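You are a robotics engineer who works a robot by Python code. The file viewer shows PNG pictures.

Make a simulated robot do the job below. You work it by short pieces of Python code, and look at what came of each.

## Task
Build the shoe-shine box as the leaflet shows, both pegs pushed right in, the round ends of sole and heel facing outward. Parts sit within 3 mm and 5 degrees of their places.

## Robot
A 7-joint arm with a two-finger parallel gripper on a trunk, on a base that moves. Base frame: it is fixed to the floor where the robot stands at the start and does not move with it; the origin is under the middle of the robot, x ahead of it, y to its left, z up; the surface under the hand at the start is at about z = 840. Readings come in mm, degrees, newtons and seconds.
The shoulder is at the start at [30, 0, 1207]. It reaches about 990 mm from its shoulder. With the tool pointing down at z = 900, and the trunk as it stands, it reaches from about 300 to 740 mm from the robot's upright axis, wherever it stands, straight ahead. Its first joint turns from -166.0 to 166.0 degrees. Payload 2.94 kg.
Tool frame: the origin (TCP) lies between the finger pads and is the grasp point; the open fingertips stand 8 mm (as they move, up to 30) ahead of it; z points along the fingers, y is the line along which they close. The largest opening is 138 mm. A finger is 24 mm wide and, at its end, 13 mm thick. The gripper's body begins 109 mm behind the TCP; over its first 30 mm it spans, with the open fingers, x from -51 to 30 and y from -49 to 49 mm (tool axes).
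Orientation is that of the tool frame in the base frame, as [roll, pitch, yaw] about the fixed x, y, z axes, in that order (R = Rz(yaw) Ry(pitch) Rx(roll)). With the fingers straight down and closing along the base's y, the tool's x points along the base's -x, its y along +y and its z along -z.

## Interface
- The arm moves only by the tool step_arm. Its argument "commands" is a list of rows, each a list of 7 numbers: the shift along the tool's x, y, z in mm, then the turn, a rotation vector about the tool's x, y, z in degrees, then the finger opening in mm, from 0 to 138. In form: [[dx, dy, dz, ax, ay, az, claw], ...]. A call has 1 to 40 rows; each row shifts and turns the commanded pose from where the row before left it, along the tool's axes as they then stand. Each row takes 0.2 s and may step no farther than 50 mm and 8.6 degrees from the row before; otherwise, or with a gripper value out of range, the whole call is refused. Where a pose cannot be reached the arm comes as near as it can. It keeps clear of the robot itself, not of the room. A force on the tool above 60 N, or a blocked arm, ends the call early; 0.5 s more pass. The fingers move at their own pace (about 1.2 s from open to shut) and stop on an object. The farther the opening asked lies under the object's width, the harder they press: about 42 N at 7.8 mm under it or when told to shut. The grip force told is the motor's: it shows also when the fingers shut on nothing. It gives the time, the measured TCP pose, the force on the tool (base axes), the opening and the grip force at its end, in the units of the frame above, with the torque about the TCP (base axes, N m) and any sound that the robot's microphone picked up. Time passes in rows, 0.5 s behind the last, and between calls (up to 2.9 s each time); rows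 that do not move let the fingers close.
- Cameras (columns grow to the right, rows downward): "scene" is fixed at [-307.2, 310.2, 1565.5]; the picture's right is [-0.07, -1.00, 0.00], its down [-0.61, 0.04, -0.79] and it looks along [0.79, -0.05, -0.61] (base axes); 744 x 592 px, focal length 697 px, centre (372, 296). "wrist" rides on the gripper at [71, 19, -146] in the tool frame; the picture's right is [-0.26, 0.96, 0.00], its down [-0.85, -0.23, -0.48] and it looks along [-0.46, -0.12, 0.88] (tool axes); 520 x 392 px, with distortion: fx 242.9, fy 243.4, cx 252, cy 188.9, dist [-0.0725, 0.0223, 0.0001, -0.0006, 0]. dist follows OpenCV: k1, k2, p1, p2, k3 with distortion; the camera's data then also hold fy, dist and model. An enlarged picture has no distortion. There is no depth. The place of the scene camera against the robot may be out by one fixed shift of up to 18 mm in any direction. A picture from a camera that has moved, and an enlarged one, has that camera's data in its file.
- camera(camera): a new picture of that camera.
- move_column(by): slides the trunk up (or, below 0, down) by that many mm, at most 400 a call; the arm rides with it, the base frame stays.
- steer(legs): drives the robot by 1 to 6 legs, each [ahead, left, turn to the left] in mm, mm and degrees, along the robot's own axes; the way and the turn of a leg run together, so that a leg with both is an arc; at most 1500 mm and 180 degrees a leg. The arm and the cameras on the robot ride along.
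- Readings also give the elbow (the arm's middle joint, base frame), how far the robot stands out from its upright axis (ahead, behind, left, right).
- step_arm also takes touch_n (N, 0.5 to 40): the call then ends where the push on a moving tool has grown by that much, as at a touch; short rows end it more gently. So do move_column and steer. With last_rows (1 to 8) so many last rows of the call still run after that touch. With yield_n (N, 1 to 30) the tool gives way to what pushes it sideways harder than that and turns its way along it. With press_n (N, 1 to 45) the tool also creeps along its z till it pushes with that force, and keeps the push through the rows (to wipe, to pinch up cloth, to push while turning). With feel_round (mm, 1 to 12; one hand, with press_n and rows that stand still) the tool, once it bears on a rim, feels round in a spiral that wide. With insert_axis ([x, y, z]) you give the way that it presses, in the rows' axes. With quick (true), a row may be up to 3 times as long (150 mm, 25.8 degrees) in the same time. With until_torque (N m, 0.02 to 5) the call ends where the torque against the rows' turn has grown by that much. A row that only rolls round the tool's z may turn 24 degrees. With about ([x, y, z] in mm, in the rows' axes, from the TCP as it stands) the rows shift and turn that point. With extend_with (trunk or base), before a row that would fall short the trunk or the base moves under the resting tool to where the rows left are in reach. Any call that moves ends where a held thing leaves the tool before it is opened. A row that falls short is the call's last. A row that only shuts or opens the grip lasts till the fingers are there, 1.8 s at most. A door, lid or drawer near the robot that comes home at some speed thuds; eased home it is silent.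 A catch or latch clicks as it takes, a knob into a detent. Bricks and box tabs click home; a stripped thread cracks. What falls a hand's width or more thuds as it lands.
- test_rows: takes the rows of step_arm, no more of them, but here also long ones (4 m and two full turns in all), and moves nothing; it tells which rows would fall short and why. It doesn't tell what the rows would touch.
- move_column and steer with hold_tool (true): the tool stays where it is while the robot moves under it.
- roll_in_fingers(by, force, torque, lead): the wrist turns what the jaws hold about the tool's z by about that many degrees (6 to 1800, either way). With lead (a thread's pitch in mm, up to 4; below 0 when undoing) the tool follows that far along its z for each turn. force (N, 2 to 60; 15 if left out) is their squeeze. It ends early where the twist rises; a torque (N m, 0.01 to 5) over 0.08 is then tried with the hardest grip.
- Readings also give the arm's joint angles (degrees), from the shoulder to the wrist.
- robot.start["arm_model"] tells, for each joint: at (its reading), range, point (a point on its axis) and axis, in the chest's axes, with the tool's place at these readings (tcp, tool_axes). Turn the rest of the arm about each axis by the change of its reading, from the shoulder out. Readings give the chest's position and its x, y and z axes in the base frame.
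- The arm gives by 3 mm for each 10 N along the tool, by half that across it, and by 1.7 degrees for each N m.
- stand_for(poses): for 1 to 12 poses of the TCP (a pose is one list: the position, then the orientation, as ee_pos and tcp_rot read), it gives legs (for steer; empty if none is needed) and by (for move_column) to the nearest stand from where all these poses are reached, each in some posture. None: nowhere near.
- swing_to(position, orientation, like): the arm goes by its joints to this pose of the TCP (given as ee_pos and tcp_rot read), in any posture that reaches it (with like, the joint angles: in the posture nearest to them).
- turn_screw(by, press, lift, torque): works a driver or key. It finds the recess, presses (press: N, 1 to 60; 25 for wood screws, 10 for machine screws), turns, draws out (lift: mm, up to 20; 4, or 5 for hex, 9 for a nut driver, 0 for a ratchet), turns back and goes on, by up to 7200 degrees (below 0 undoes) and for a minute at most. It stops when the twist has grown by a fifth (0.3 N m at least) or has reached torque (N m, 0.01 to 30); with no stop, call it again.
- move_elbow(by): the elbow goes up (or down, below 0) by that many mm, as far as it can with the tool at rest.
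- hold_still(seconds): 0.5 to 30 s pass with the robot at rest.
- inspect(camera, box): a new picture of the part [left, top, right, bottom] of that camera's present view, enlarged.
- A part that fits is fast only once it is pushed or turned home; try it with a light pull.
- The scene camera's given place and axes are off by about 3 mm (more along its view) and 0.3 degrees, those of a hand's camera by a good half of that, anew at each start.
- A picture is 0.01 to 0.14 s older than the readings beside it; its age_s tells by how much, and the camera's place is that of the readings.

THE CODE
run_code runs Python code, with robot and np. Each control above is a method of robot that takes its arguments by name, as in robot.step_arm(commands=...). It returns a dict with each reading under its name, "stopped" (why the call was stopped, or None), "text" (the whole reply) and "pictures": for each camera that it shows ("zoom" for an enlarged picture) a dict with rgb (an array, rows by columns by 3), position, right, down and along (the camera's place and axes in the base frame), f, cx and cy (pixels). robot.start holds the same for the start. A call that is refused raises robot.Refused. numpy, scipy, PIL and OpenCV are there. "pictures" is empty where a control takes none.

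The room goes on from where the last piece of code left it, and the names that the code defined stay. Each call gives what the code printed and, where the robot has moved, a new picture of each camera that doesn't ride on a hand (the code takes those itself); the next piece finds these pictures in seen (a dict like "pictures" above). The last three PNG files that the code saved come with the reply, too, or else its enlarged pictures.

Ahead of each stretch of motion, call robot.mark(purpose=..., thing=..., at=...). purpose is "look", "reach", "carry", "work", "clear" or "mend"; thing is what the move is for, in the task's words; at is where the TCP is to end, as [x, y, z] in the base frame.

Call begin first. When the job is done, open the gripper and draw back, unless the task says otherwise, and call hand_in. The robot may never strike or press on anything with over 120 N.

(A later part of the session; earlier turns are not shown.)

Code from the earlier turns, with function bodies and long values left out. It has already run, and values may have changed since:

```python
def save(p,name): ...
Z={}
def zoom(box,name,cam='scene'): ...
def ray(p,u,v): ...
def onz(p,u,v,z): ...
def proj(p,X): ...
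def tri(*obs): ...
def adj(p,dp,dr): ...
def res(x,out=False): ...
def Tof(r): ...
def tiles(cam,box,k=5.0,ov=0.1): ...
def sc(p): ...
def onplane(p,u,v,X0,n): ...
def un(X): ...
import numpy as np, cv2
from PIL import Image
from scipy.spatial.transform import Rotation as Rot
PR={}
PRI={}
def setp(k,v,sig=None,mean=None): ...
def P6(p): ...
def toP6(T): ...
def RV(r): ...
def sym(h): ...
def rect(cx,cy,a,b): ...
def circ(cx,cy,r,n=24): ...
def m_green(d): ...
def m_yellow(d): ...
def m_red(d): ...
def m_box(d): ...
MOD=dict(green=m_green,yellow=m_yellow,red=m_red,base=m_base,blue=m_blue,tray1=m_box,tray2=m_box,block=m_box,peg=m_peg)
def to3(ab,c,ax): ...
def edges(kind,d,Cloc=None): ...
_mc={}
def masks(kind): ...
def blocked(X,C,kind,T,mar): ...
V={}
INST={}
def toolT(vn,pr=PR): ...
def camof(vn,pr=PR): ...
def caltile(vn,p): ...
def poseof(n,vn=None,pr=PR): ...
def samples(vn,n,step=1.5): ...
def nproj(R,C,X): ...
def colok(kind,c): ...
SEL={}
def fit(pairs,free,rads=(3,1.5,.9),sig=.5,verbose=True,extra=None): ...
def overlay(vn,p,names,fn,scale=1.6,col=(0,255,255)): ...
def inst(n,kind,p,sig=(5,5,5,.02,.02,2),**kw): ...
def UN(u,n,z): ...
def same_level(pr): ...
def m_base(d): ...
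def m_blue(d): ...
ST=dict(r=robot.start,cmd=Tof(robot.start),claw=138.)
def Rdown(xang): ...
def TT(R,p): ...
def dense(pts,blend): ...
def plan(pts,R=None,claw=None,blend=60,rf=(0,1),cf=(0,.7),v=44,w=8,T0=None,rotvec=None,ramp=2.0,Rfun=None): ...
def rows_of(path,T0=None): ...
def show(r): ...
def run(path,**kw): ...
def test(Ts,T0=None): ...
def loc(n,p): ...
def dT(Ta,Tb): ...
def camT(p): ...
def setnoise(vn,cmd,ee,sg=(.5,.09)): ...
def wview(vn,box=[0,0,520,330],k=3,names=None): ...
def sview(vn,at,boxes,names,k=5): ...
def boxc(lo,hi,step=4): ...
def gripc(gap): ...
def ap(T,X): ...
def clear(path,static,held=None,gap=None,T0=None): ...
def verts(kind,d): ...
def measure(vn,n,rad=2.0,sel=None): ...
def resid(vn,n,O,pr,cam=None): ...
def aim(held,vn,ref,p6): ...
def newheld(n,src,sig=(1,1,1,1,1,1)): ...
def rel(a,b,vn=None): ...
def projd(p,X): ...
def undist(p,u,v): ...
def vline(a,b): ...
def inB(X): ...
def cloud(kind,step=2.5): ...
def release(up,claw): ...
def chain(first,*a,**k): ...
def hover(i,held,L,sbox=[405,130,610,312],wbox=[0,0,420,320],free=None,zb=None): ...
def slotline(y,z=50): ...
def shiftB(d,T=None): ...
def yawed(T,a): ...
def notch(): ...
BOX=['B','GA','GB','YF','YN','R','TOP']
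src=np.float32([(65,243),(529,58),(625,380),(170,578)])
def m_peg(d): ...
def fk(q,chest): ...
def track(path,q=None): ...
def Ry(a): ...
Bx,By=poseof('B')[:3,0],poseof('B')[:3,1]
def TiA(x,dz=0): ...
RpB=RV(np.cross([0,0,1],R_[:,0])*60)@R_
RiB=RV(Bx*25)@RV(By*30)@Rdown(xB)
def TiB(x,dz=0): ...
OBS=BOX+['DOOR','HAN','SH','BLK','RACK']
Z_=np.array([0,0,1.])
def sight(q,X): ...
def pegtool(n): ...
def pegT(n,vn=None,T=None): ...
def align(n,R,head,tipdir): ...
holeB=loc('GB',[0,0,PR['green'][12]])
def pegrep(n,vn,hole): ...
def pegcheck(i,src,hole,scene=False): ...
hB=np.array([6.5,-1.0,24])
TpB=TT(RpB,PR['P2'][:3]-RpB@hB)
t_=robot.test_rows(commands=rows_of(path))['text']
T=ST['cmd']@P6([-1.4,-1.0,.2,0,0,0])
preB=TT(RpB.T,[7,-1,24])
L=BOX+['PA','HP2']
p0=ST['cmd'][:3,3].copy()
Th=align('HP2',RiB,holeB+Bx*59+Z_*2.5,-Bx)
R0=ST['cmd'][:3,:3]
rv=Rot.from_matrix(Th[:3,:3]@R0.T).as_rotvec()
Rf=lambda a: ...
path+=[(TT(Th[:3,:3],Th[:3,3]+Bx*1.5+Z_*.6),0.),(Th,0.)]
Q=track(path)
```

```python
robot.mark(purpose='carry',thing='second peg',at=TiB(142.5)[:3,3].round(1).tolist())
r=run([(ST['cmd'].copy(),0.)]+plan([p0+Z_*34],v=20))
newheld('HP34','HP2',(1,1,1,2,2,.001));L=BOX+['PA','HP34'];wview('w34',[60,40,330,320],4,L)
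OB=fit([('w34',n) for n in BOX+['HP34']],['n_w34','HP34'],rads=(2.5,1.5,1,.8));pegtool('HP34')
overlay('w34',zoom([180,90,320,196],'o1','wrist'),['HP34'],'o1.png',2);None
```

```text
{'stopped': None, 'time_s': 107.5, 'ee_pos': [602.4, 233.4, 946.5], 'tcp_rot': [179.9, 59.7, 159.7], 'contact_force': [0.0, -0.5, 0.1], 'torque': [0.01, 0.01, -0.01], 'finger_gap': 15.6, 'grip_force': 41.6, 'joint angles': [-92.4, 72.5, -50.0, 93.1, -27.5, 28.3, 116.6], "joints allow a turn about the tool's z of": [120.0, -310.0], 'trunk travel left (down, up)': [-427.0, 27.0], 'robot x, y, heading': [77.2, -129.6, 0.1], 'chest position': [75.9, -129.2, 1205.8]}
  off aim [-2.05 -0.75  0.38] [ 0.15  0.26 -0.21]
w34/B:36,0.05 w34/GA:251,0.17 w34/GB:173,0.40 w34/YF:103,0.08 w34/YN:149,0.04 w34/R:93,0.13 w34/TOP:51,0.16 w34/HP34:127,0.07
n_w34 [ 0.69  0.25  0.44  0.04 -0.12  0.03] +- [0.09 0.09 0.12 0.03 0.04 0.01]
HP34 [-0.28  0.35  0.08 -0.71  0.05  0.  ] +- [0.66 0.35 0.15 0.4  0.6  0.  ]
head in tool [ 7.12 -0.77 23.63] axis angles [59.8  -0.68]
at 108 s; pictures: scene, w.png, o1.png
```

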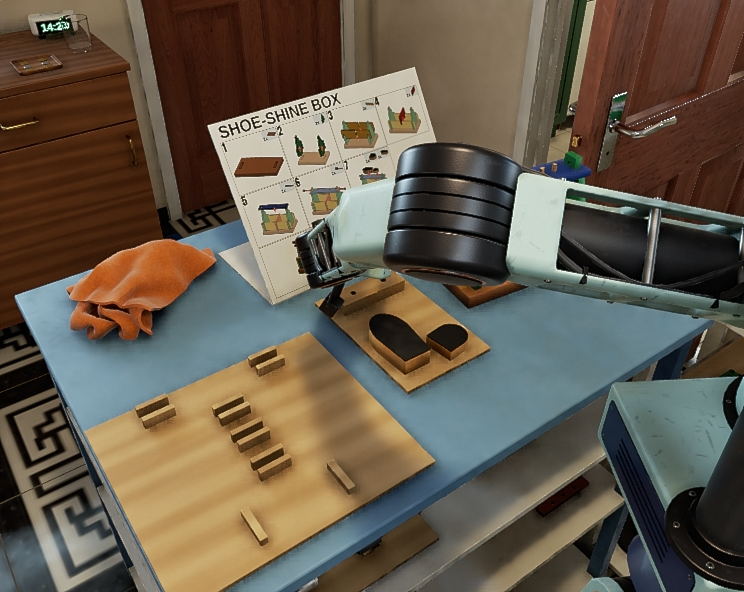

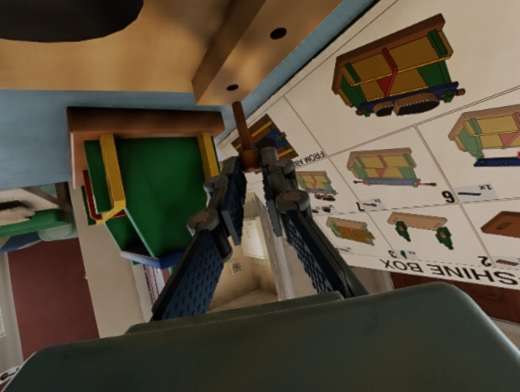

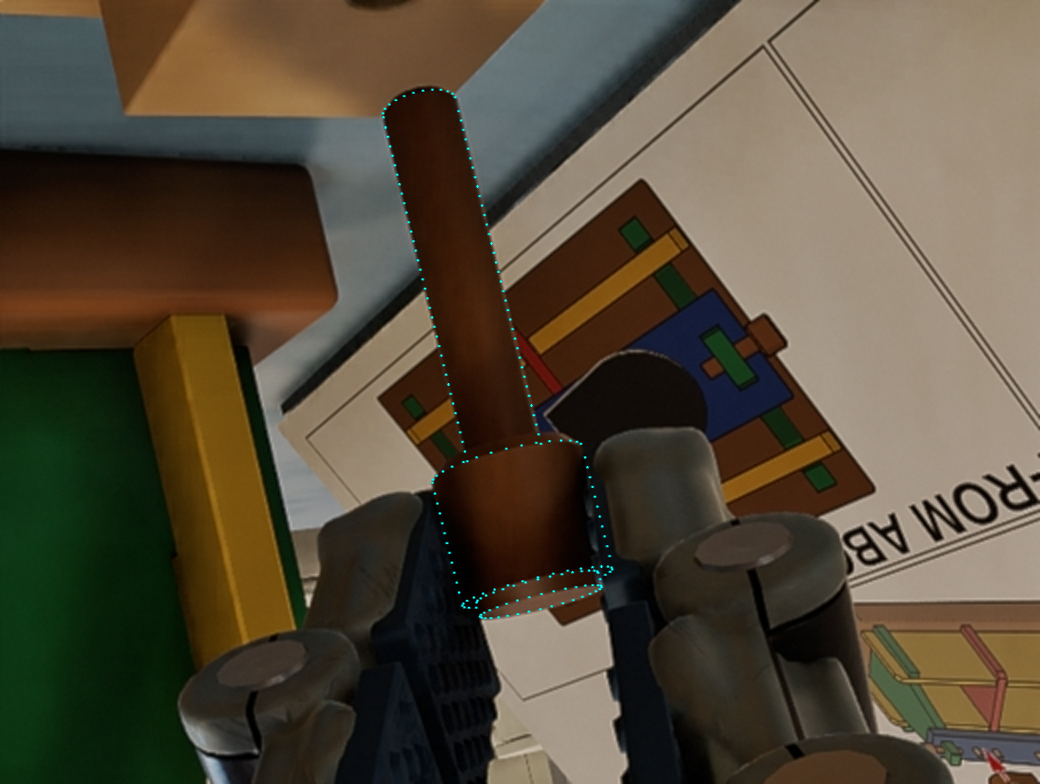

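```python
Th=align('HP34',RiB,holeB+Bx*59.5+Z_*3,-Bx);R0=ST['cmd'][:3,:3].copy();rv=Rot.from_matrix(Th[:3,:3]@R0.T).as_rotvec();p0=ST['cmd'][:3,3].copy()
path=plan([p0+Z_*112,loc('B',[-170,-70,215]),loc('B',[160,-80,200]),Th[:3,3]+Bx*10+Z_*10-By*22,Th[:3,3]+Bx*4+Z_*2],Th[:3,:3],blend=[75,90,60,25],rf=(.03,.88),ramp=3.2,Rfun=Rf,v=38,w=7.5)
path+=[(TT(Th[:3,:3],Th[:3,3]+Bx*1.5+Z_*.6),0.),(Th,0.)]
clear(path,OBS+['PA'],'HP34',16);t_=robot.test_rows(commands=rows_of(path))['text'];assert t_.startswith('every')
r=run(path)
BOX=['B','GA','GB','YF','YN','R','TOP','PA']
pegcheck(35,'HP34',holeB,[410,130,640,312])
OB=fit([(v,n) for v in('w35','s35') for n in BOX+['HP35']],['n_w35','HP35','GA','GB','TOP','PA'],rads=(1.5,1.2,.9))
holeB=loc('GB',[0,0,PR['green'][12]]);print(inB(holeB));pegtool('HP35');pegrep('HP35','w35',holeB)
overlay('w35',zoom([160,50,330,178],'o1','wrist'),BOX+['HP35'],'o1.png',2);overlay('s35',zoom([545,125,635,197],'o2'),BOX+['HP35'],'o2.png');None
```

```text
clear 56/18 99/35 99/99 99/99 55/99 53/59 50/56 44/53 39/56 46/59 48/59 47/59 46/58 46/57 46/57 40/56 41/47 40/28 37/13 31/7 29/5 30/4 30/3
{'stopped': None, 'time_s': 112.5, 'ee_pos': [775.8, -177.5, 1025.1], 'tcp_rot': [151.5, -27.5, 128.2], 'contact_force': [0.5, -0.5, 0.2], 'torque': [0.0, 0.01, 0.03], 'finger_gap': 15.6, 'grip_force': 41.8, 'joint angles': [14.6, 63.1, -9.9, 50.2, 48.2, 79.3, 24.6], "joints allow a turn about the tool's z of": [150.0, -210.0], 'trunk travel left (down, up)': [-427.0, 27.0], 'robot x, y, heading': [77.2, -129.6, 0.1], 'chest position': [75.9, -129.1, 1205.8]}
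  off aim [-0.15  0.26 -0.37] [0.12 0.01 0.01]
w35/B:95,0.12 w35/GB:362,0.16 w35/YF:90,0.12 w35/YN:313,0.08 w35/R:160,0.21 w35/TOP:163,0.14 w35/HP35:138,0.11 s35/HP35:98,0.11
n_w35 [ 0.34 -0.95  0.81 -0.02 -0.16  0.13] +- [0.06 0.08 0.1  0.03 0.02 0.02]
HP35 [ 0.09  0.05 -0.01 -0.55 -0.15  0.  ] +- [0.14 0.09 0.07 0.18 0.28 0.  ]
actual-cmd [ 1.09 -0.25 -1.64  0.18 -0.03 -0.02]
head in tool [ 6.98 -0.92 24.06] axis angles [59.67 -0.46]
head-hole [60.05  0.97  0.95] tip-hole [14.05  1.2   1.05]
w35/B:98,0.06 w35/GB:358,0.09 w35/YF:89,0.06 w35/YN:314,0.10 w35/R:161,0.15 w35/TOP:167,0.04 w35/HP35:137,0.11 s35/B:42,0.02 s35/GA:404,0.13 s35/GB:346,0.15 s35/YF:189,0.17 s35/YN:424,0.16 s35/R:223,0.12 s35/TOP:388,0.04 s35/PA:107,0.06 s35/HP35:98,0.10
n_w35 [ 0.5  -1.06  0.73 -0.01 -0.09  0.11] +- [0.1  0.09 0.13 0.04 0.04 0.02]
HP35 [ 0.11  0.05 -0.02 -0.56 -0.14  0.  ] +- [0.14 0.09 0.07 0.18 0.28 0.  ]
GA [-114.86    0.13    0.34    0.01   -0.09   90.03] +- [0.21 0.28 0.21 0.06 0.08 0.07]
GB [115.13   0.37   0.16   0.03  -0.07  90.21] +- [0.1  0.08 0.08 0.06 0.05 0.06]
TOP [  0.49  -0.07 137.05  -0.07  -0.01  -0.05] +- [0.08 0.09 0.07 0.09 0.03 0.05]
PA [-141.69   -0.28  140.9    -0.    -91.61   -0.23] +- [0.31 0.41 0.29 0.   0.44 0.42]
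[115.2   0.2 141.6]
head in tool [ 6.97 -0.91 24.09] axis angles [59.67 -0.48]
head-hole [60.16  0.99  0.84] tip-hole [14.16  1.21  0.96]
at 112 s; pictures: scene, w.png, o1.png, o2.png
```

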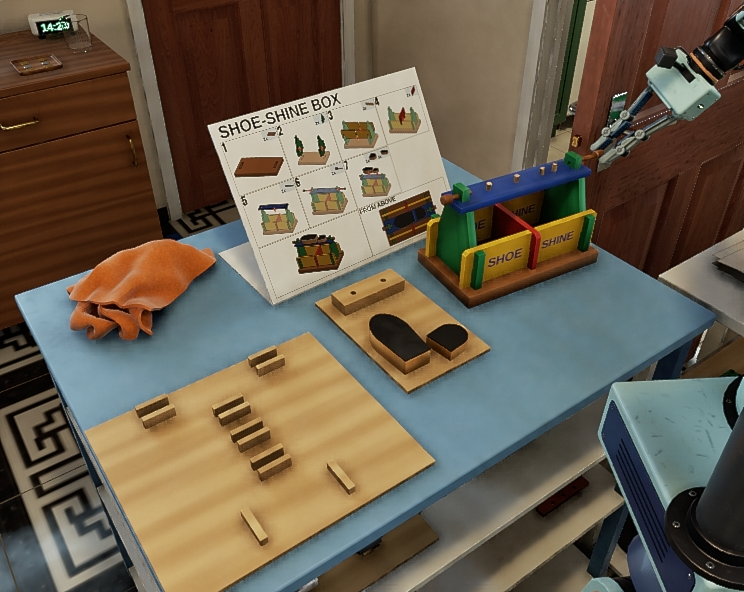

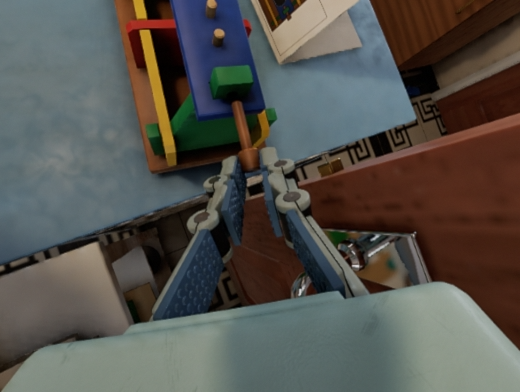

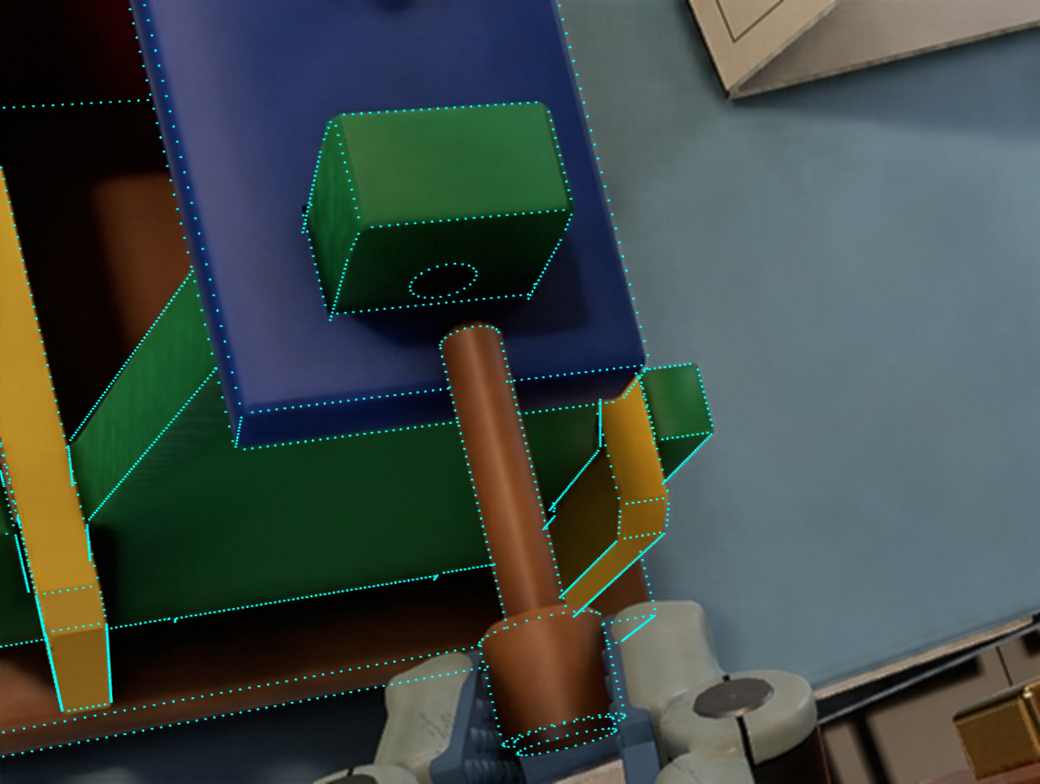

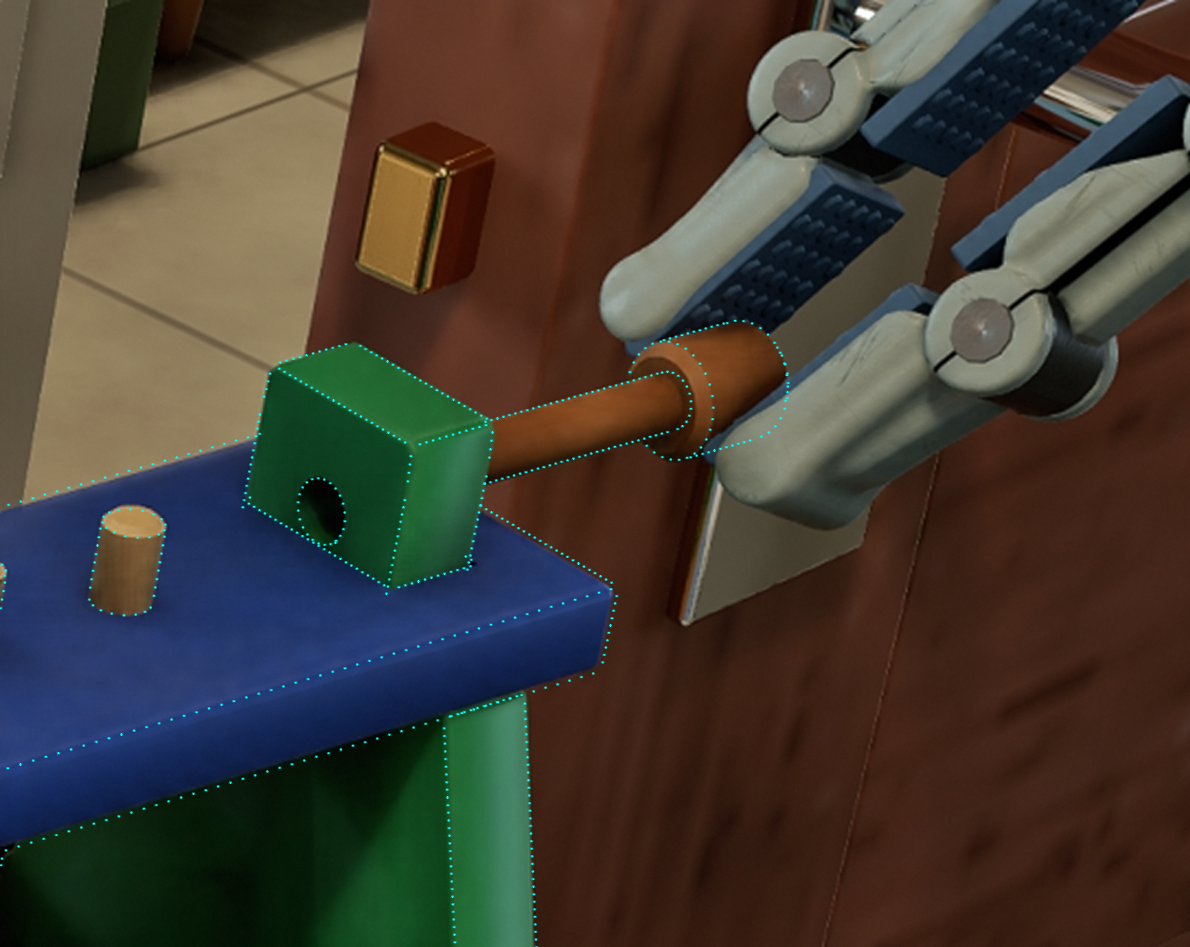

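```python
robot.mark(purpose='work',thing='second peg',at=shiftB([-33.5,-1,-1])[:3,3].round(1).tolist())
r=run([(shiftB([-2,-.6,-.7]),0.),(shiftB([-4,-.9,-1.05]),0.),(shiftB([-5,-.9,-1.05]),0.)])
pegcheck(36,'HP35',holeB,[540,125,640,205])
```

```text
{'stopped': None, 'time_s': 113.2, 'ee_pos': [772.6, -173.2, 1023.8], 'tcp_rot': [151.5, -27.6, 128.2], 'contact_force': [0.3, 0.5, 0.3], 'torque': [0.01, 0.02, 0.01], 'finger_gap': 15.6, 'grip_force': 41.5, 'joint angles': [14.3, 62.1, -9.8, 52.1, 48.3, 78.4, 24.1], "joints allow a turn about the tool's z of": [150.0, -220.0], 'trunk travel left (down, up)': [-427.0, 27.0], 'robot x, y, heading': [77.2, -129.6, 0.1], 'chest position': [75.8, -129.2, 1205.8]}
  off aim [-0.43  0.41 -0.62] [0.2  0.07 0.01]
w36/B:90,0.06 w36/GB:338,0.08 w36/YF:79,0.06 w36/YN:316,0.11 w36/R:146,0.16 w36/TOP:168,0.04 w36/HP36:138,0.12 s36/HP36:94,0.08
n_w36 [ 0.29 -1.14  1.64  0.09 -0.06 -0.  ] +- [0.05 0.07 0.1  0.03 0.02 0.02]
HP36 [ 0.18  0.01 -0.01 -0.46 -0.16  0.  ] +- [0.14 0.09 0.07 0.19 0.28 0.  ]
actual-cmd [ 1.1  -0.72 -0.97  0.18  0.   -0.06]
head in tool [ 6.93 -0.93 24.15] axis angles [59.69 -0.38]
head-hole [55.45 -0.16  0.45] tip-hole [9.45 0.15 0.61]
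at 113 s; pictures: scene, w.png, o1.png
```

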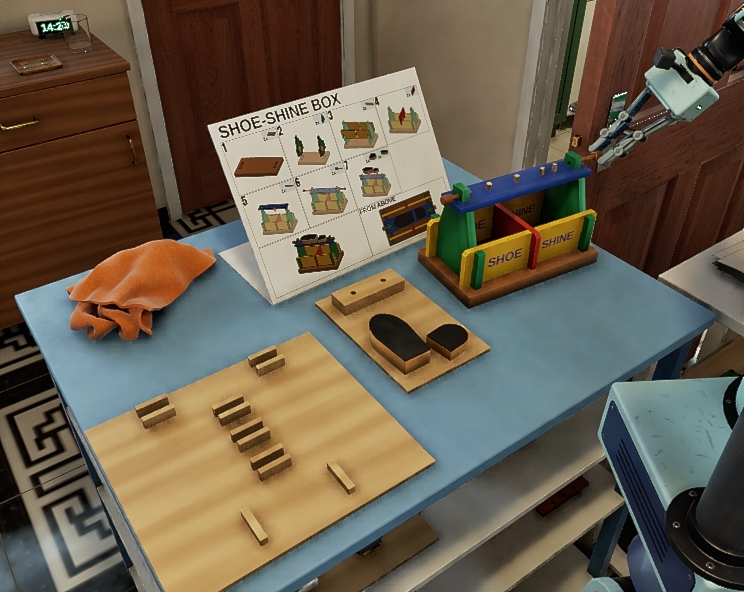

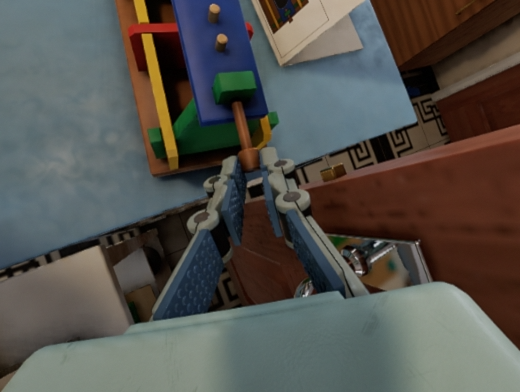

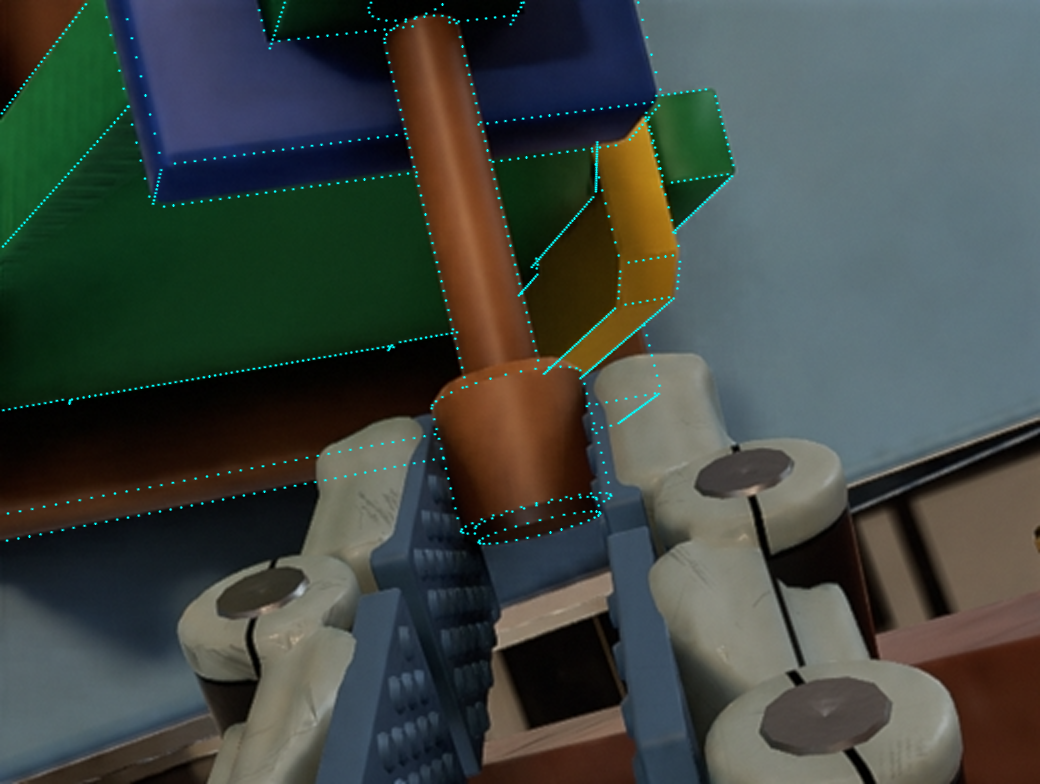

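```python
r=run([(shiftB([-d,0,-.7]),0.) for d in(.8,2,3.5,5.5,8.5,12,16,20,23,25.5,27,28,28.5)],touch_n=3.5)
pegcheck(37,'HP36',holeB,[410,130,640,312])
OB=fit([(v,n) for v in('w37','s37') for n in BOX+['HP37']],['n_w37','HP37','GA','GB','TOP','PA'],rads=(1.5,1.2,.9))
pegtool('HP37');print('peg in B',rel('B','HP37','w37'))
zoom([190,100,310,190],'o1','wrist');zoom([545,130,625,194],'o2');None
```

```text
{'stopped': "stopped in row 7: the force on the tool changed by as much as was asked; the commanded pose now lies on the row's line, as far along as the tool got", 'time_s': 115.1, 'ee_pos': [769.8, -165.8, 1022.6], 'tcp_rot': [151.5, -27.5, 128.2], 'contact_force': [-0.1, -0.8, -0.3], 'torque': [-0.01, 0.0, 0.03], 'finger_gap': 15.6, 'grip_force': 42.0, 'joint angles': [13.7, 61.1, -9.5, 54.4, 48.3, 77.3, 23.7], "joints allow a turn about the tool's z of": [150.0, -230.0], 'trunk travel left (down, up)': [-427.0, 27.0], 'robot x, y, heading': [77.2, -129.6, 0.1], 'chest position': [75.8, -129.0, 1205.8], 'stopped in row 7': "the force on the tool changed by as much as was asked; the commanded pose now lies on the row's line, as far along as the tool got"}
  off aim [  8.78 -18.04  -1.11] [0.12 0.01 0.01]
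w37/B:90,0.05 w37/GB:329,0.11 w37/YF:38,0.32 w37/YN:269,0.13 w37/R:148,0.16 w37/TOP:170,0.11 w37/HP37:115,0.14 s37/HP37:83,0.17
n_w37 [ 0.66 -1.84  0.53  0.03 -0.13  0.11] +- [0.05 0.08 0.11 0.03 0.03 0.02]
HP37 [ 0.05  0.14 -0.01 -0.41 -0.13  0.  ] +- [0.16 0.1  0.09 0.22 0.32 0.  ]
actual-cmd [ 1.4  -1.13 -0.22  0.05  0.05 -0.03]
head in tool [ 7.01 -0.85 24.01] axis angles [59.74 -0.34]
head-hole [47.5   0.27 -0.43] tip-hole [ 1.5   0.55 -0.22]
w37/B:86,0.06 w37/GB:331,0.11 w37/YF:36,0.30 w37/YN:271,0.12 w37/R:149,0.32 w37/TOP:170,0.04 w37/HP37:113,0.11 s37/B:39,0.02 s37/GA:405,0.13 s37/GB:345,0.17 s37/YF:189,0.45 s37/YN:407,0.15 s37/R:221,0.34 s37/TOP:385,0.04 s37/PA:112,0.06 s37/HP37:82,0.12
n_w37 [ 0.73 -1.57  0.86 -0.02 -0.12  0.13] +- [0.1  0.1  0.14 0.04 0.04 0.02]
HP37 [ 0.14 -0.05  0.03 -0.4  -0.29  0.  ] +- [0.16 0.1  0.08 0.22 0.32 0.  ]
GA [-115.19    0.22    0.27   -0.12   -0.1    90.  ] +- [0.2  0.28 0.21 0.06 0.08 0.06]
GB [114.95   0.61   0.07  -0.04  -0.04  90.12] +- [0.11 0.09 0.08 0.06 0.06 0.07]
TOP [ -0.18   0.15 136.96  -0.07  -0.02   0.01] +- [0.09 0.1  0.07 0.09 0.03 0.05]
PA [-142.31   -0.28  140.86   -0.    -91.46   -0.18] +- [0.3  0.41 0.29 0.   0.4  0.42]
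head in tool [ 6.89 -1.   24.12] axis angles [59.59 -0.28]
peg in B [162.54   0.55 141.24  90.16  45.02  89.66]
at 115 s; pictures: scene, w.png, o1.png, o2.png
```

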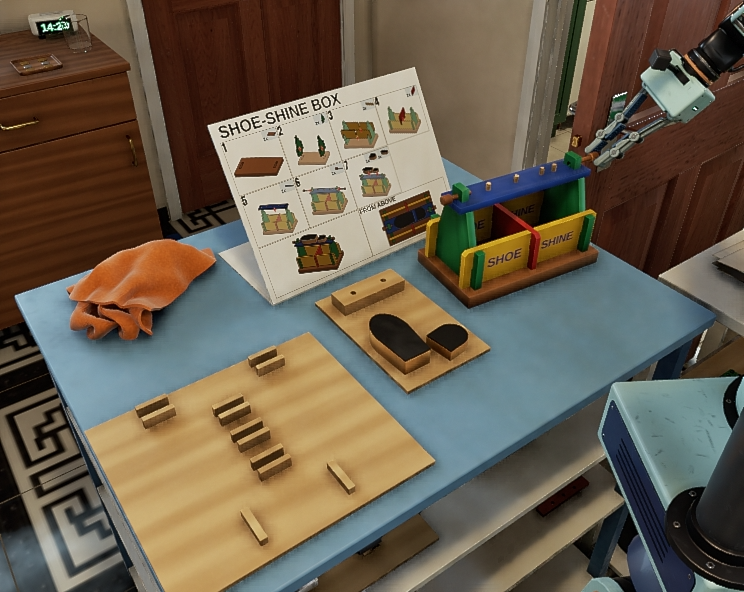

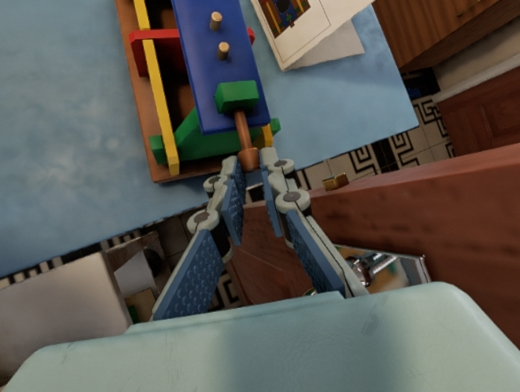

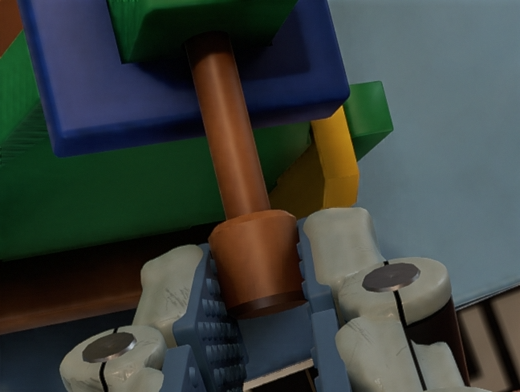

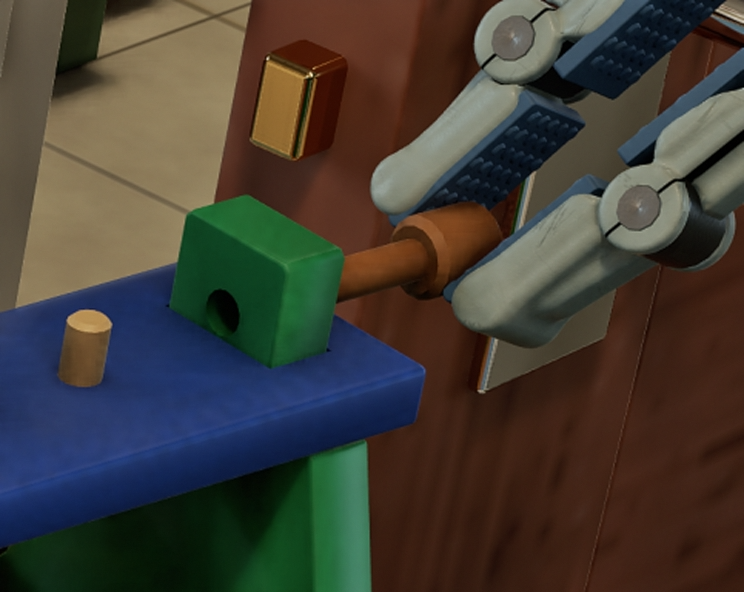

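```python
ST['cmd']=shiftB([-8.1,0,-.7],V['w36']['cmd'])
r=run([(shiftB([-d,-.15,.1]),0.) for d in(1.5,4,7,10,13,16,18,19.5,20.5,21.1)],touch_n=3.5)
pegcheck(38,'HP37',holeB,[410,130,640,312])
OB=fit([(v,n) for v in('w38','s38') for n in BOX+['HP38']],['n_w38','HP38']+BOX,rads=(1.5,1.2,.9))
pegtool('HP38');print('peg in B',rel('B','HP38','w38'))
zoom([190,100,310,190],'o1','wrist');zoom([545,130,625,194],'o2');None
```

```text
{'stopped': None, 'time_s': 117.4, 'ee_pos': [760.5, -147.3, 1022.3], 'tcp_rot': [151.5, -27.5, 128.2], 'contact_force': [-0.1, -0.2, 0.5], 'torque': [0.0, 0.0, 0.0], 'finger_gap': 15.6, 'grip_force': 41.6, 'joint angles': [12.1, 58.2, -9.1, 60.1, 48.5, 74.4, 22.7], "joints allow a turn about the tool's z of": [150.0, -230.0], 'trunk travel left (down, up)': [-427.0, 27.0], 'robot x, y, heading': [77.2, -129.6, 0.1], 'chest position': [75.9, -129.2, 1205.8]}
  off aim [-0.09 -0.11 -1.51] [0.12 0.01 0.01]
w38/B:107,0.02 w38/GA:19,0.10 w38/GB:255,0.18 w38/YF:34,0.29 w38/YN:250,0.11 w38/R:149,0.21 w38/TOP:178,0.05 w38/HP38:107,0.14 s38/HP38:82,0.17
n_w38 [ 0.61 -1.28  0.7  -0.03  0.05  0.03] +- [0.05 0.08 0.12 0.03 0.03 0.02]
HP38 [ 0.21 -0.04 -0.08 -0.32 -0.36  0.  ] +- [0.17 0.11 0.08 0.17 0.26 0.  ]
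actual-cmd [ 2.07 -0.95 -0.67  0.07  0.07 -0.05]
head in tool [ 6.96 -0.97 24.22] axis angles [59.55 -0.18]
head-hole [26.82  0.42  0.06] tip-hole [-19.18   0.92   0.13]
w38/B:103,0.01 w38/GA:19,0.05 w38/GB:262,0.12 w38/YF:32,0.06 w38/YN:251,0.11 w38/R:148,0.10 w38/TOP:175,0.03 w38/HP38:107,0.12 s38/B:37,0.04 s38/GA:404,0.13 s38/GB:338,0.14 s38/YF:208,0.10 s38/YN:418,0.11 s38/R:222,0.08 s38/TOP:378,0.05 s38/PA:111,0.06 s38/HP38:79,0.11
n_w38 [ 0.27 -0.97  0.77  0.01 -0.03  0.03] +- [0.18 0.11 0.17 0.04 0.05 0.03]
HP38 [ 0.11 -0.01 -0.03 -0.36 -0.34  0.  ] +- [0.17 0.11 0.09 0.17 0.26 0.  ]
B [700.72  -0.19 865.41  -0.    -0.01 -65.05] +- [0.14 0.09 0.01 0.   0.   0.05]
GA [-115.06    0.29    0.19   -0.07   -0.08   89.98] +- [0.15 0.15 0.15 0.06 0.07 0.08]
GB [114.78   0.53   0.21  -0.17  -0.14  90.16] +- [0.14 0.14 0.11 0.06 0.07 0.07]
YF [-0.44 52.49  0.56  0.23  0.05  0.1 ] +- [0.14 0.16 0.18 0.18 0.07 0.07]
YN [ -0.14 -51.38   0.37   0.26   0.03   0.07] +- [0.14 0.07 0.11 0.06 0.04 0.04]
R [ 0.5   0.79  0.43 -0.52  0.01 89.99] +- [0.17 0.09 0.11 0.13 0.07 0.08]
TOP [ -0.22  -0.13 137.12  -0.07  -0.02  -0.  ] +- [0.14 0.14 0.1  0.09 0.03 0.06]
PA [-142.12   -0.31  140.83   -0.    -91.55   -0.35] +- [0.32 0.41 0.3  0.   0.41 0.42]
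head in tool [ 6.98 -0.97 24.11] axis angles [59.56 -0.22]
peg in B [141.67   0.26 141.8   90.11  44.94  89.47]
at 117 s; pictures: scene, w.png, o1.png, o2.png
```

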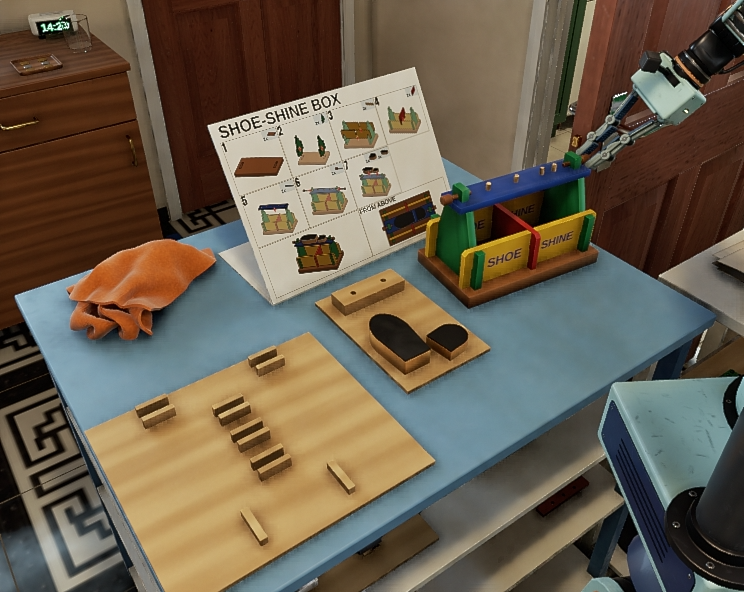

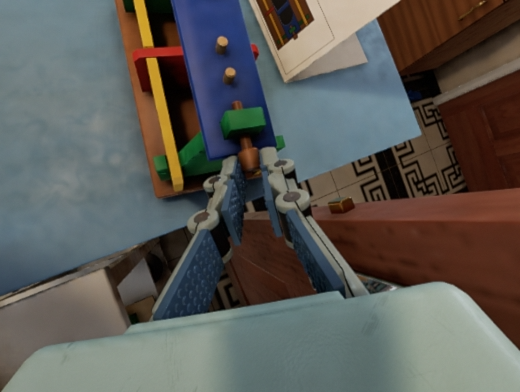

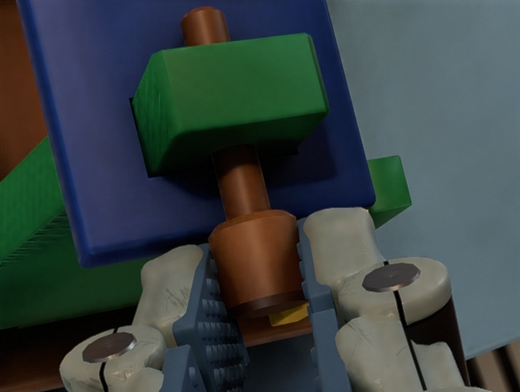

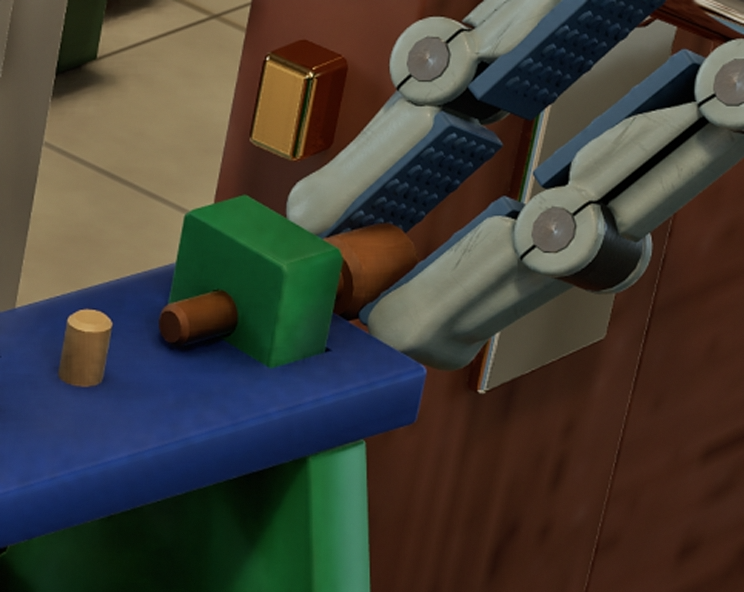

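```python
inst('PB','peg',[141.7,.2,141.2,0,90,0],(2,.5,.5,.001,2,2),parent='B')
def m_sole(d):
    h,xf,wf,xw,ww,xt,ins=d
    def o(e):
        t=np.linspace(np.pi/2,3*np.pi/2,33);return np.vstack([[(xf-e,-wf+e),(xf-e,wf-e)],np.c_[xw+(xw-xt-e)*np.cos(t),(ww-e)*np.sin(t)]])
    return [([o(0)],0,h,'z')]
def m_heel(d):
    h,xf,w,xc,xt,ins=d
    t=np.linspace(-np.pi/2,np.pi/2,29);return [([np.vstack([[(xf,w),(xf,-w)],np.c_[xc+(xt-xc)*np.cos(t),w*np.sin(t)]])],0,h,'z')]
MOD.update(sole=m_sole,heel=m_heel);setp('sole',[26,55,23,-10,29,-55,0],[1,.0005,1,2,1,1,.0005]);setp('heel',[20,-26,25,3,28,0],[1,.0005,1,2,1,.0005])
_colok0=colok
def colok(kind,c):
    if kind in('sole','heel'):
        r,g,b=(c+2).T;return (c.max(1)<80)|((r>g)&(g>b))
    return _colok0(kind,c)
b2c=caltile('s0',Z['b2'])
a,b=onz(b2c,383,426,874.3),onz(b2c,479,381,874.3);e=(b-a)/np.linalg.norm(b-a);ex=np.array([e[1],-e[0],0]);c=(a+b)/2-ex*55
inst('SO','sole',[c[0],c[1],848.3,0,0,np.degrees(np.arctan2(ex[1],ex[0]))],(5,5,1,.001,.001,4))
a,b=onz(b2c,464,327,868.3),onz(b2c,557,389,868.3);e=(b-a)/np.linalg.norm(b-a);ex=np.array([-e[1],e[0],0]);c=(a+b)/2+ex*26
inst('HE','heel',[c[0],c[1],848.3,0,0,np.degrees(np.arctan2(ex[1],ex[0]))],(5,5,1,.001,.001,4));print(PR['SO'],PR['HE'])
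sview('s38b','w38',[[355,300,475,385]],['SO','HE'],6)
pv=['s38b','w0','w3','w6']
for v in pv: V[v]['inst']=[n for n in V[v]['inst'] if n not in('SO','HE')]+['SO','HE']
prs_=[(v,n) for v in pv for n in('SO','HE') if (v,n)!=('w6','HE')]
OB=fit(prs_,['SO','HE'],rads=(3,2,1.2),verbose=False)
OB=fit(prs_,['SO','HE','sole','heel'],rads=(2,1.2,.9))
overlay('s38b',zoom([358,295,478,391],'o2'),['SO','HE'],'o2.png');overlay('w0',Z['c2'],['SO','HE'],'o1.png',2.2);None
```

```text
[ 475.33  220.43  848.3     0.      0.   -150.09] [474.48 138.34 848.3    0.     0.   -51.03]
s38b/SO:248,0.24 s38b/HE:160,0.16 w0/SO:239,0.13 w0/HE:176,0.06 w3/SO:19,0.05 w6/SO:190,0.10
SO [ 474.17  220.44  849.01    0.      0.   -149.72] +- [0.07 0.06 0.12 0.   0.   0.08]
HE [476.23 138.36 848.26   0.    -0.   -50.26] +- [0.15 0.1  0.24 0.   0.   0.18]
sole [ 26.12  55.    23.25  -9.64  29.37 -55.45   0.  ] +- [0.14 0.   0.07 0.46 0.06 0.12 0.  ]
heel [ 17.86 -26.    25.12   3.32  29.3    0.  ] +- [0.15 0.   0.07 0.71 0.19 0.  ]
at 117 s; pictures: o2.png, o1.png
```

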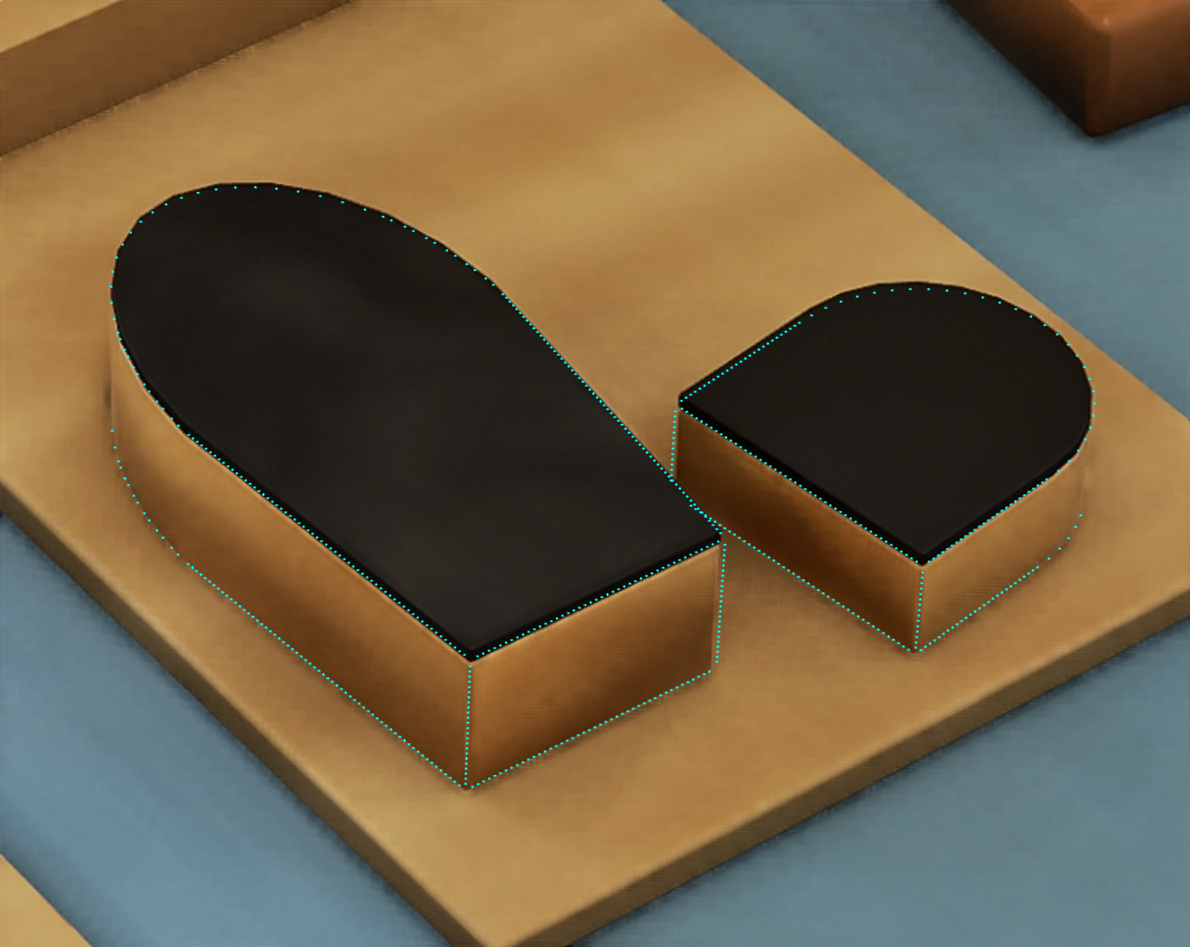

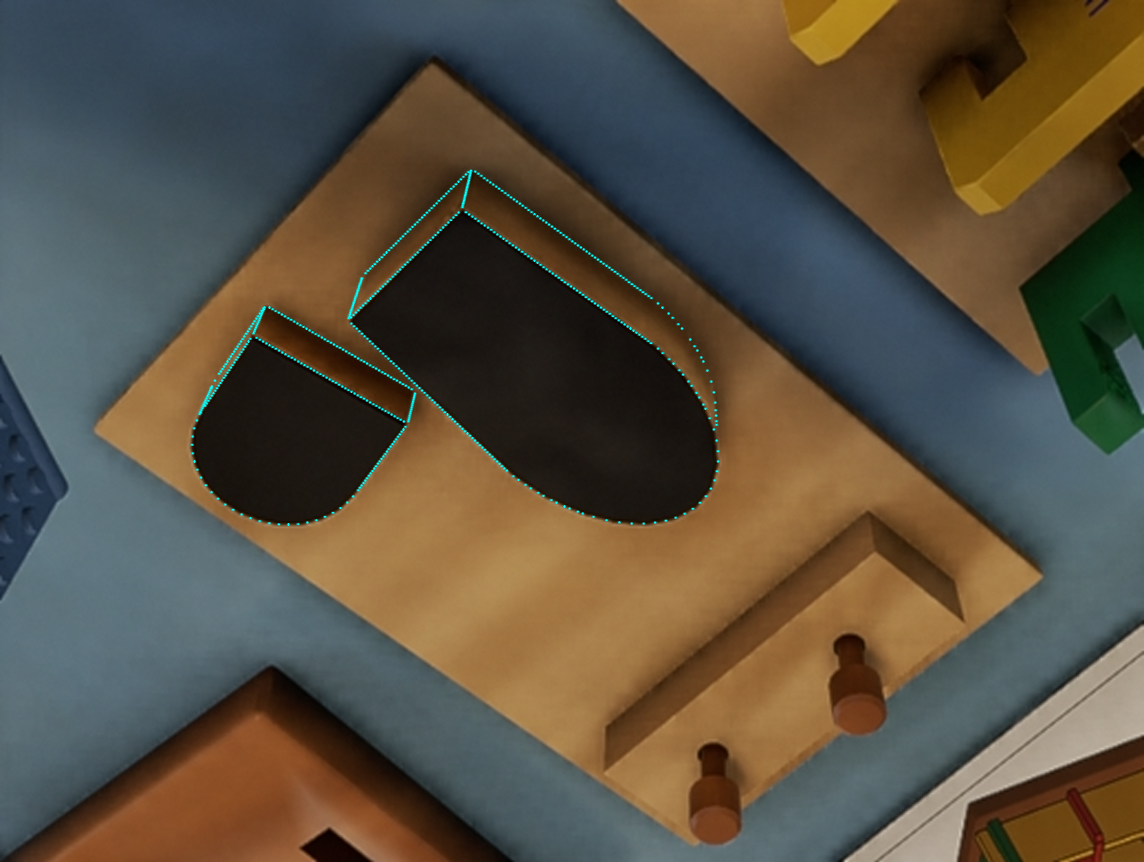

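```python
NS=dict(sole=12,heel=12)
def m_sole(d):
    h,xf,wf,xw,ww,xt,ins,tr=d
    def o(e):
        t=np.linspace(np.pi/2,3*np.pi/2,NS['sole']+1);return np.vstack([[(xf-e,-wf+e),(xf-e,wf-e)],np.c_[xw+(xw-xt-e)*np.cos(t),(ww-e)*np.sin(t)]])
    return [([o(0)],0,h,'z'),([o(ins)],h,h+tr,'z')]
def m_heel(d):
    h,xf,w,xc,xt,ins,tr=d
    def o(e):
        t=np.linspace(-np.pi/2,np.pi/2,NS['heel']+1);return np.vstack([[(xf+e,w-e),(xf+e,-w+e)],np.c_[xc+(xt-xc-e)*np.cos(t),(w-e)*np.sin(t)]])
    return [([o(0)],0,h,'z'),([o(ins)],h,h+tr,'z')]
MOD.update(sole=m_sole,heel=m_heel);setp('sole',[26,55,23,-10,29,-55,.2,2],[1,.0005,1,2,1,1,.5,.5]);setp('heel',[18,-26,25,3,28,.2,2],[1,.0005,1,2,1,.5,.5])
_measure1=measure
def measure(vn,n,rad=2.0,sel=None):
    O=_measure1(vn,n,rad,sel);kind=INST[n]['kind']
    if O is None or kind not in('sole','heel'): return O
    T=poseof(n,vn);R,C=camof(vn);Cl=T[:3,:3].T@(C-T[:3,3]);Vl=verts(kind,PR[kind]);m=len(Vl)//4;i,j=O[:,0].astype(int),O[:,1].astype(int)
    e=Vl[j]-Vl[i];q=Cl-Vl[i];fr=(e[:,1]*q[:,0]-e[:,0]*q[:,1])/(np.linalg.norm(e,axis=1)*np.linalg.norm(q,axis=1));li,lj=i//m,j//m
    keep=((li==0)&(lj==0)&(fr>.12))|((li==0)&(lj==1))|((li==2)&(lj==2)&(fr>0))|((li==3)&(fr<0))
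    return O[keep] if keep.any() else None
for n in('SO','HE'): PRI[n][1][2]=.15
for ns in(10,14,12):
    NS.update(sole=ns,heel=ns);_mc.clear();OB=fit(prs_,['SO','HE','sole','heel'],rads=(2,1.2,.9),verbose=True if ns==12 else ['sole','heel'])
overlay('s38b',Z['o2'],['SO','HE'],'o2.png')
s2=10;dst=np.float32([(-140,80),(140,80),(140,-80),(-140,-80)])*[s2,-s2]+[160*s2,90*s2]
LF=cv2.warpPerspective(Z['L1']['rgb'],cv2.getPerspectiveTransform(src,dst.astype(np.float32)),(3200,1800),flags=cv2.INTER_CUBIC)
im=np.clip(255*(LF/140.)**.8,0,255).astype(np.uint8)
ims=[]
for x0 in(-125,-12,72):
    c=im[580:920,(x0+160)*10:(x0+160)*10+580].copy()
    for x in range(x0,x0+58):
        u=(x-x0)*10;cv2.line(c,(u,320),(u,320-(12 if x%5==0 else 5)),(0,255,255),1)
        if x%10==0: cv2.putText(c,str(x),(u-14,336),0,.45,(0,255,255),1)
    ims.append(c)
Image.fromarray(np.vstack(ims)).save('o1.png')
```

```text
s38b/SO:304,0.08 s38b/HE:171,0.07 w0/SO:293,0.11 w0/HE:157,0.06 w3/SO:15,0.66 w6/SO:210,0.11
sole [ 25.79  55.    22.76 -10.    28.86 -54.75  -0.     2.43] +- [0.16 0.   0.07 0.35 0.08 0.17 0.07 0.22]
heel [ 17.83 -26.    24.81   3.47  27.56  -0.07   2.36] +- [0.19 0.   0.09 0.53 0.25 0.11 0.28]
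s38b/SO:274,0.08 s38b/HE:160,0.06 w0/SO:274,0.11 w0/HE:154,0.04 w3/SO:28,0.42 w6/SO:208,0.13
sole [ 25.79  55.    22.8   -9.43  28.84 -54.93  -0.01   2.25] +- [0.16 0.   0.07 0.37 0.08 0.14 0.07 0.23]
heel [ 17.8  -26.    24.82   3.31  27.52  -0.05   2.37] +- [0.19 0.   0.09 0.59 0.25 0.12 0.28]
s38b/SO:290,0.08 s38b/HE:169,0.06 w0/SO:265,0.10 w0/HE:140,0.04 w3/SO:27,0.31 w6/SO:202,0.13
SO [ 474.4   220.86  848.42   -0.     -0.   -149.59] +- [0.06 0.05 0.1  0.   0.   0.06]
HE [476.   138.15 848.28   0.    -0.   -50.37] +- [0.11 0.08 0.13 0.   0.   0.18]
sole [ 25.76  55.    22.8   -9.56  28.87 -54.96   0.01   2.31] +- [0.16 0.   0.07 0.35 0.08 0.14 0.07 0.23]
heel [ 17.79 -26.    24.84   3.45  27.56  -0.03   2.38] +- [0.19 0.   0.1  0.56 0.26 0.12 0.29]
at 117 s; pictures: o2.png, o1.png
```

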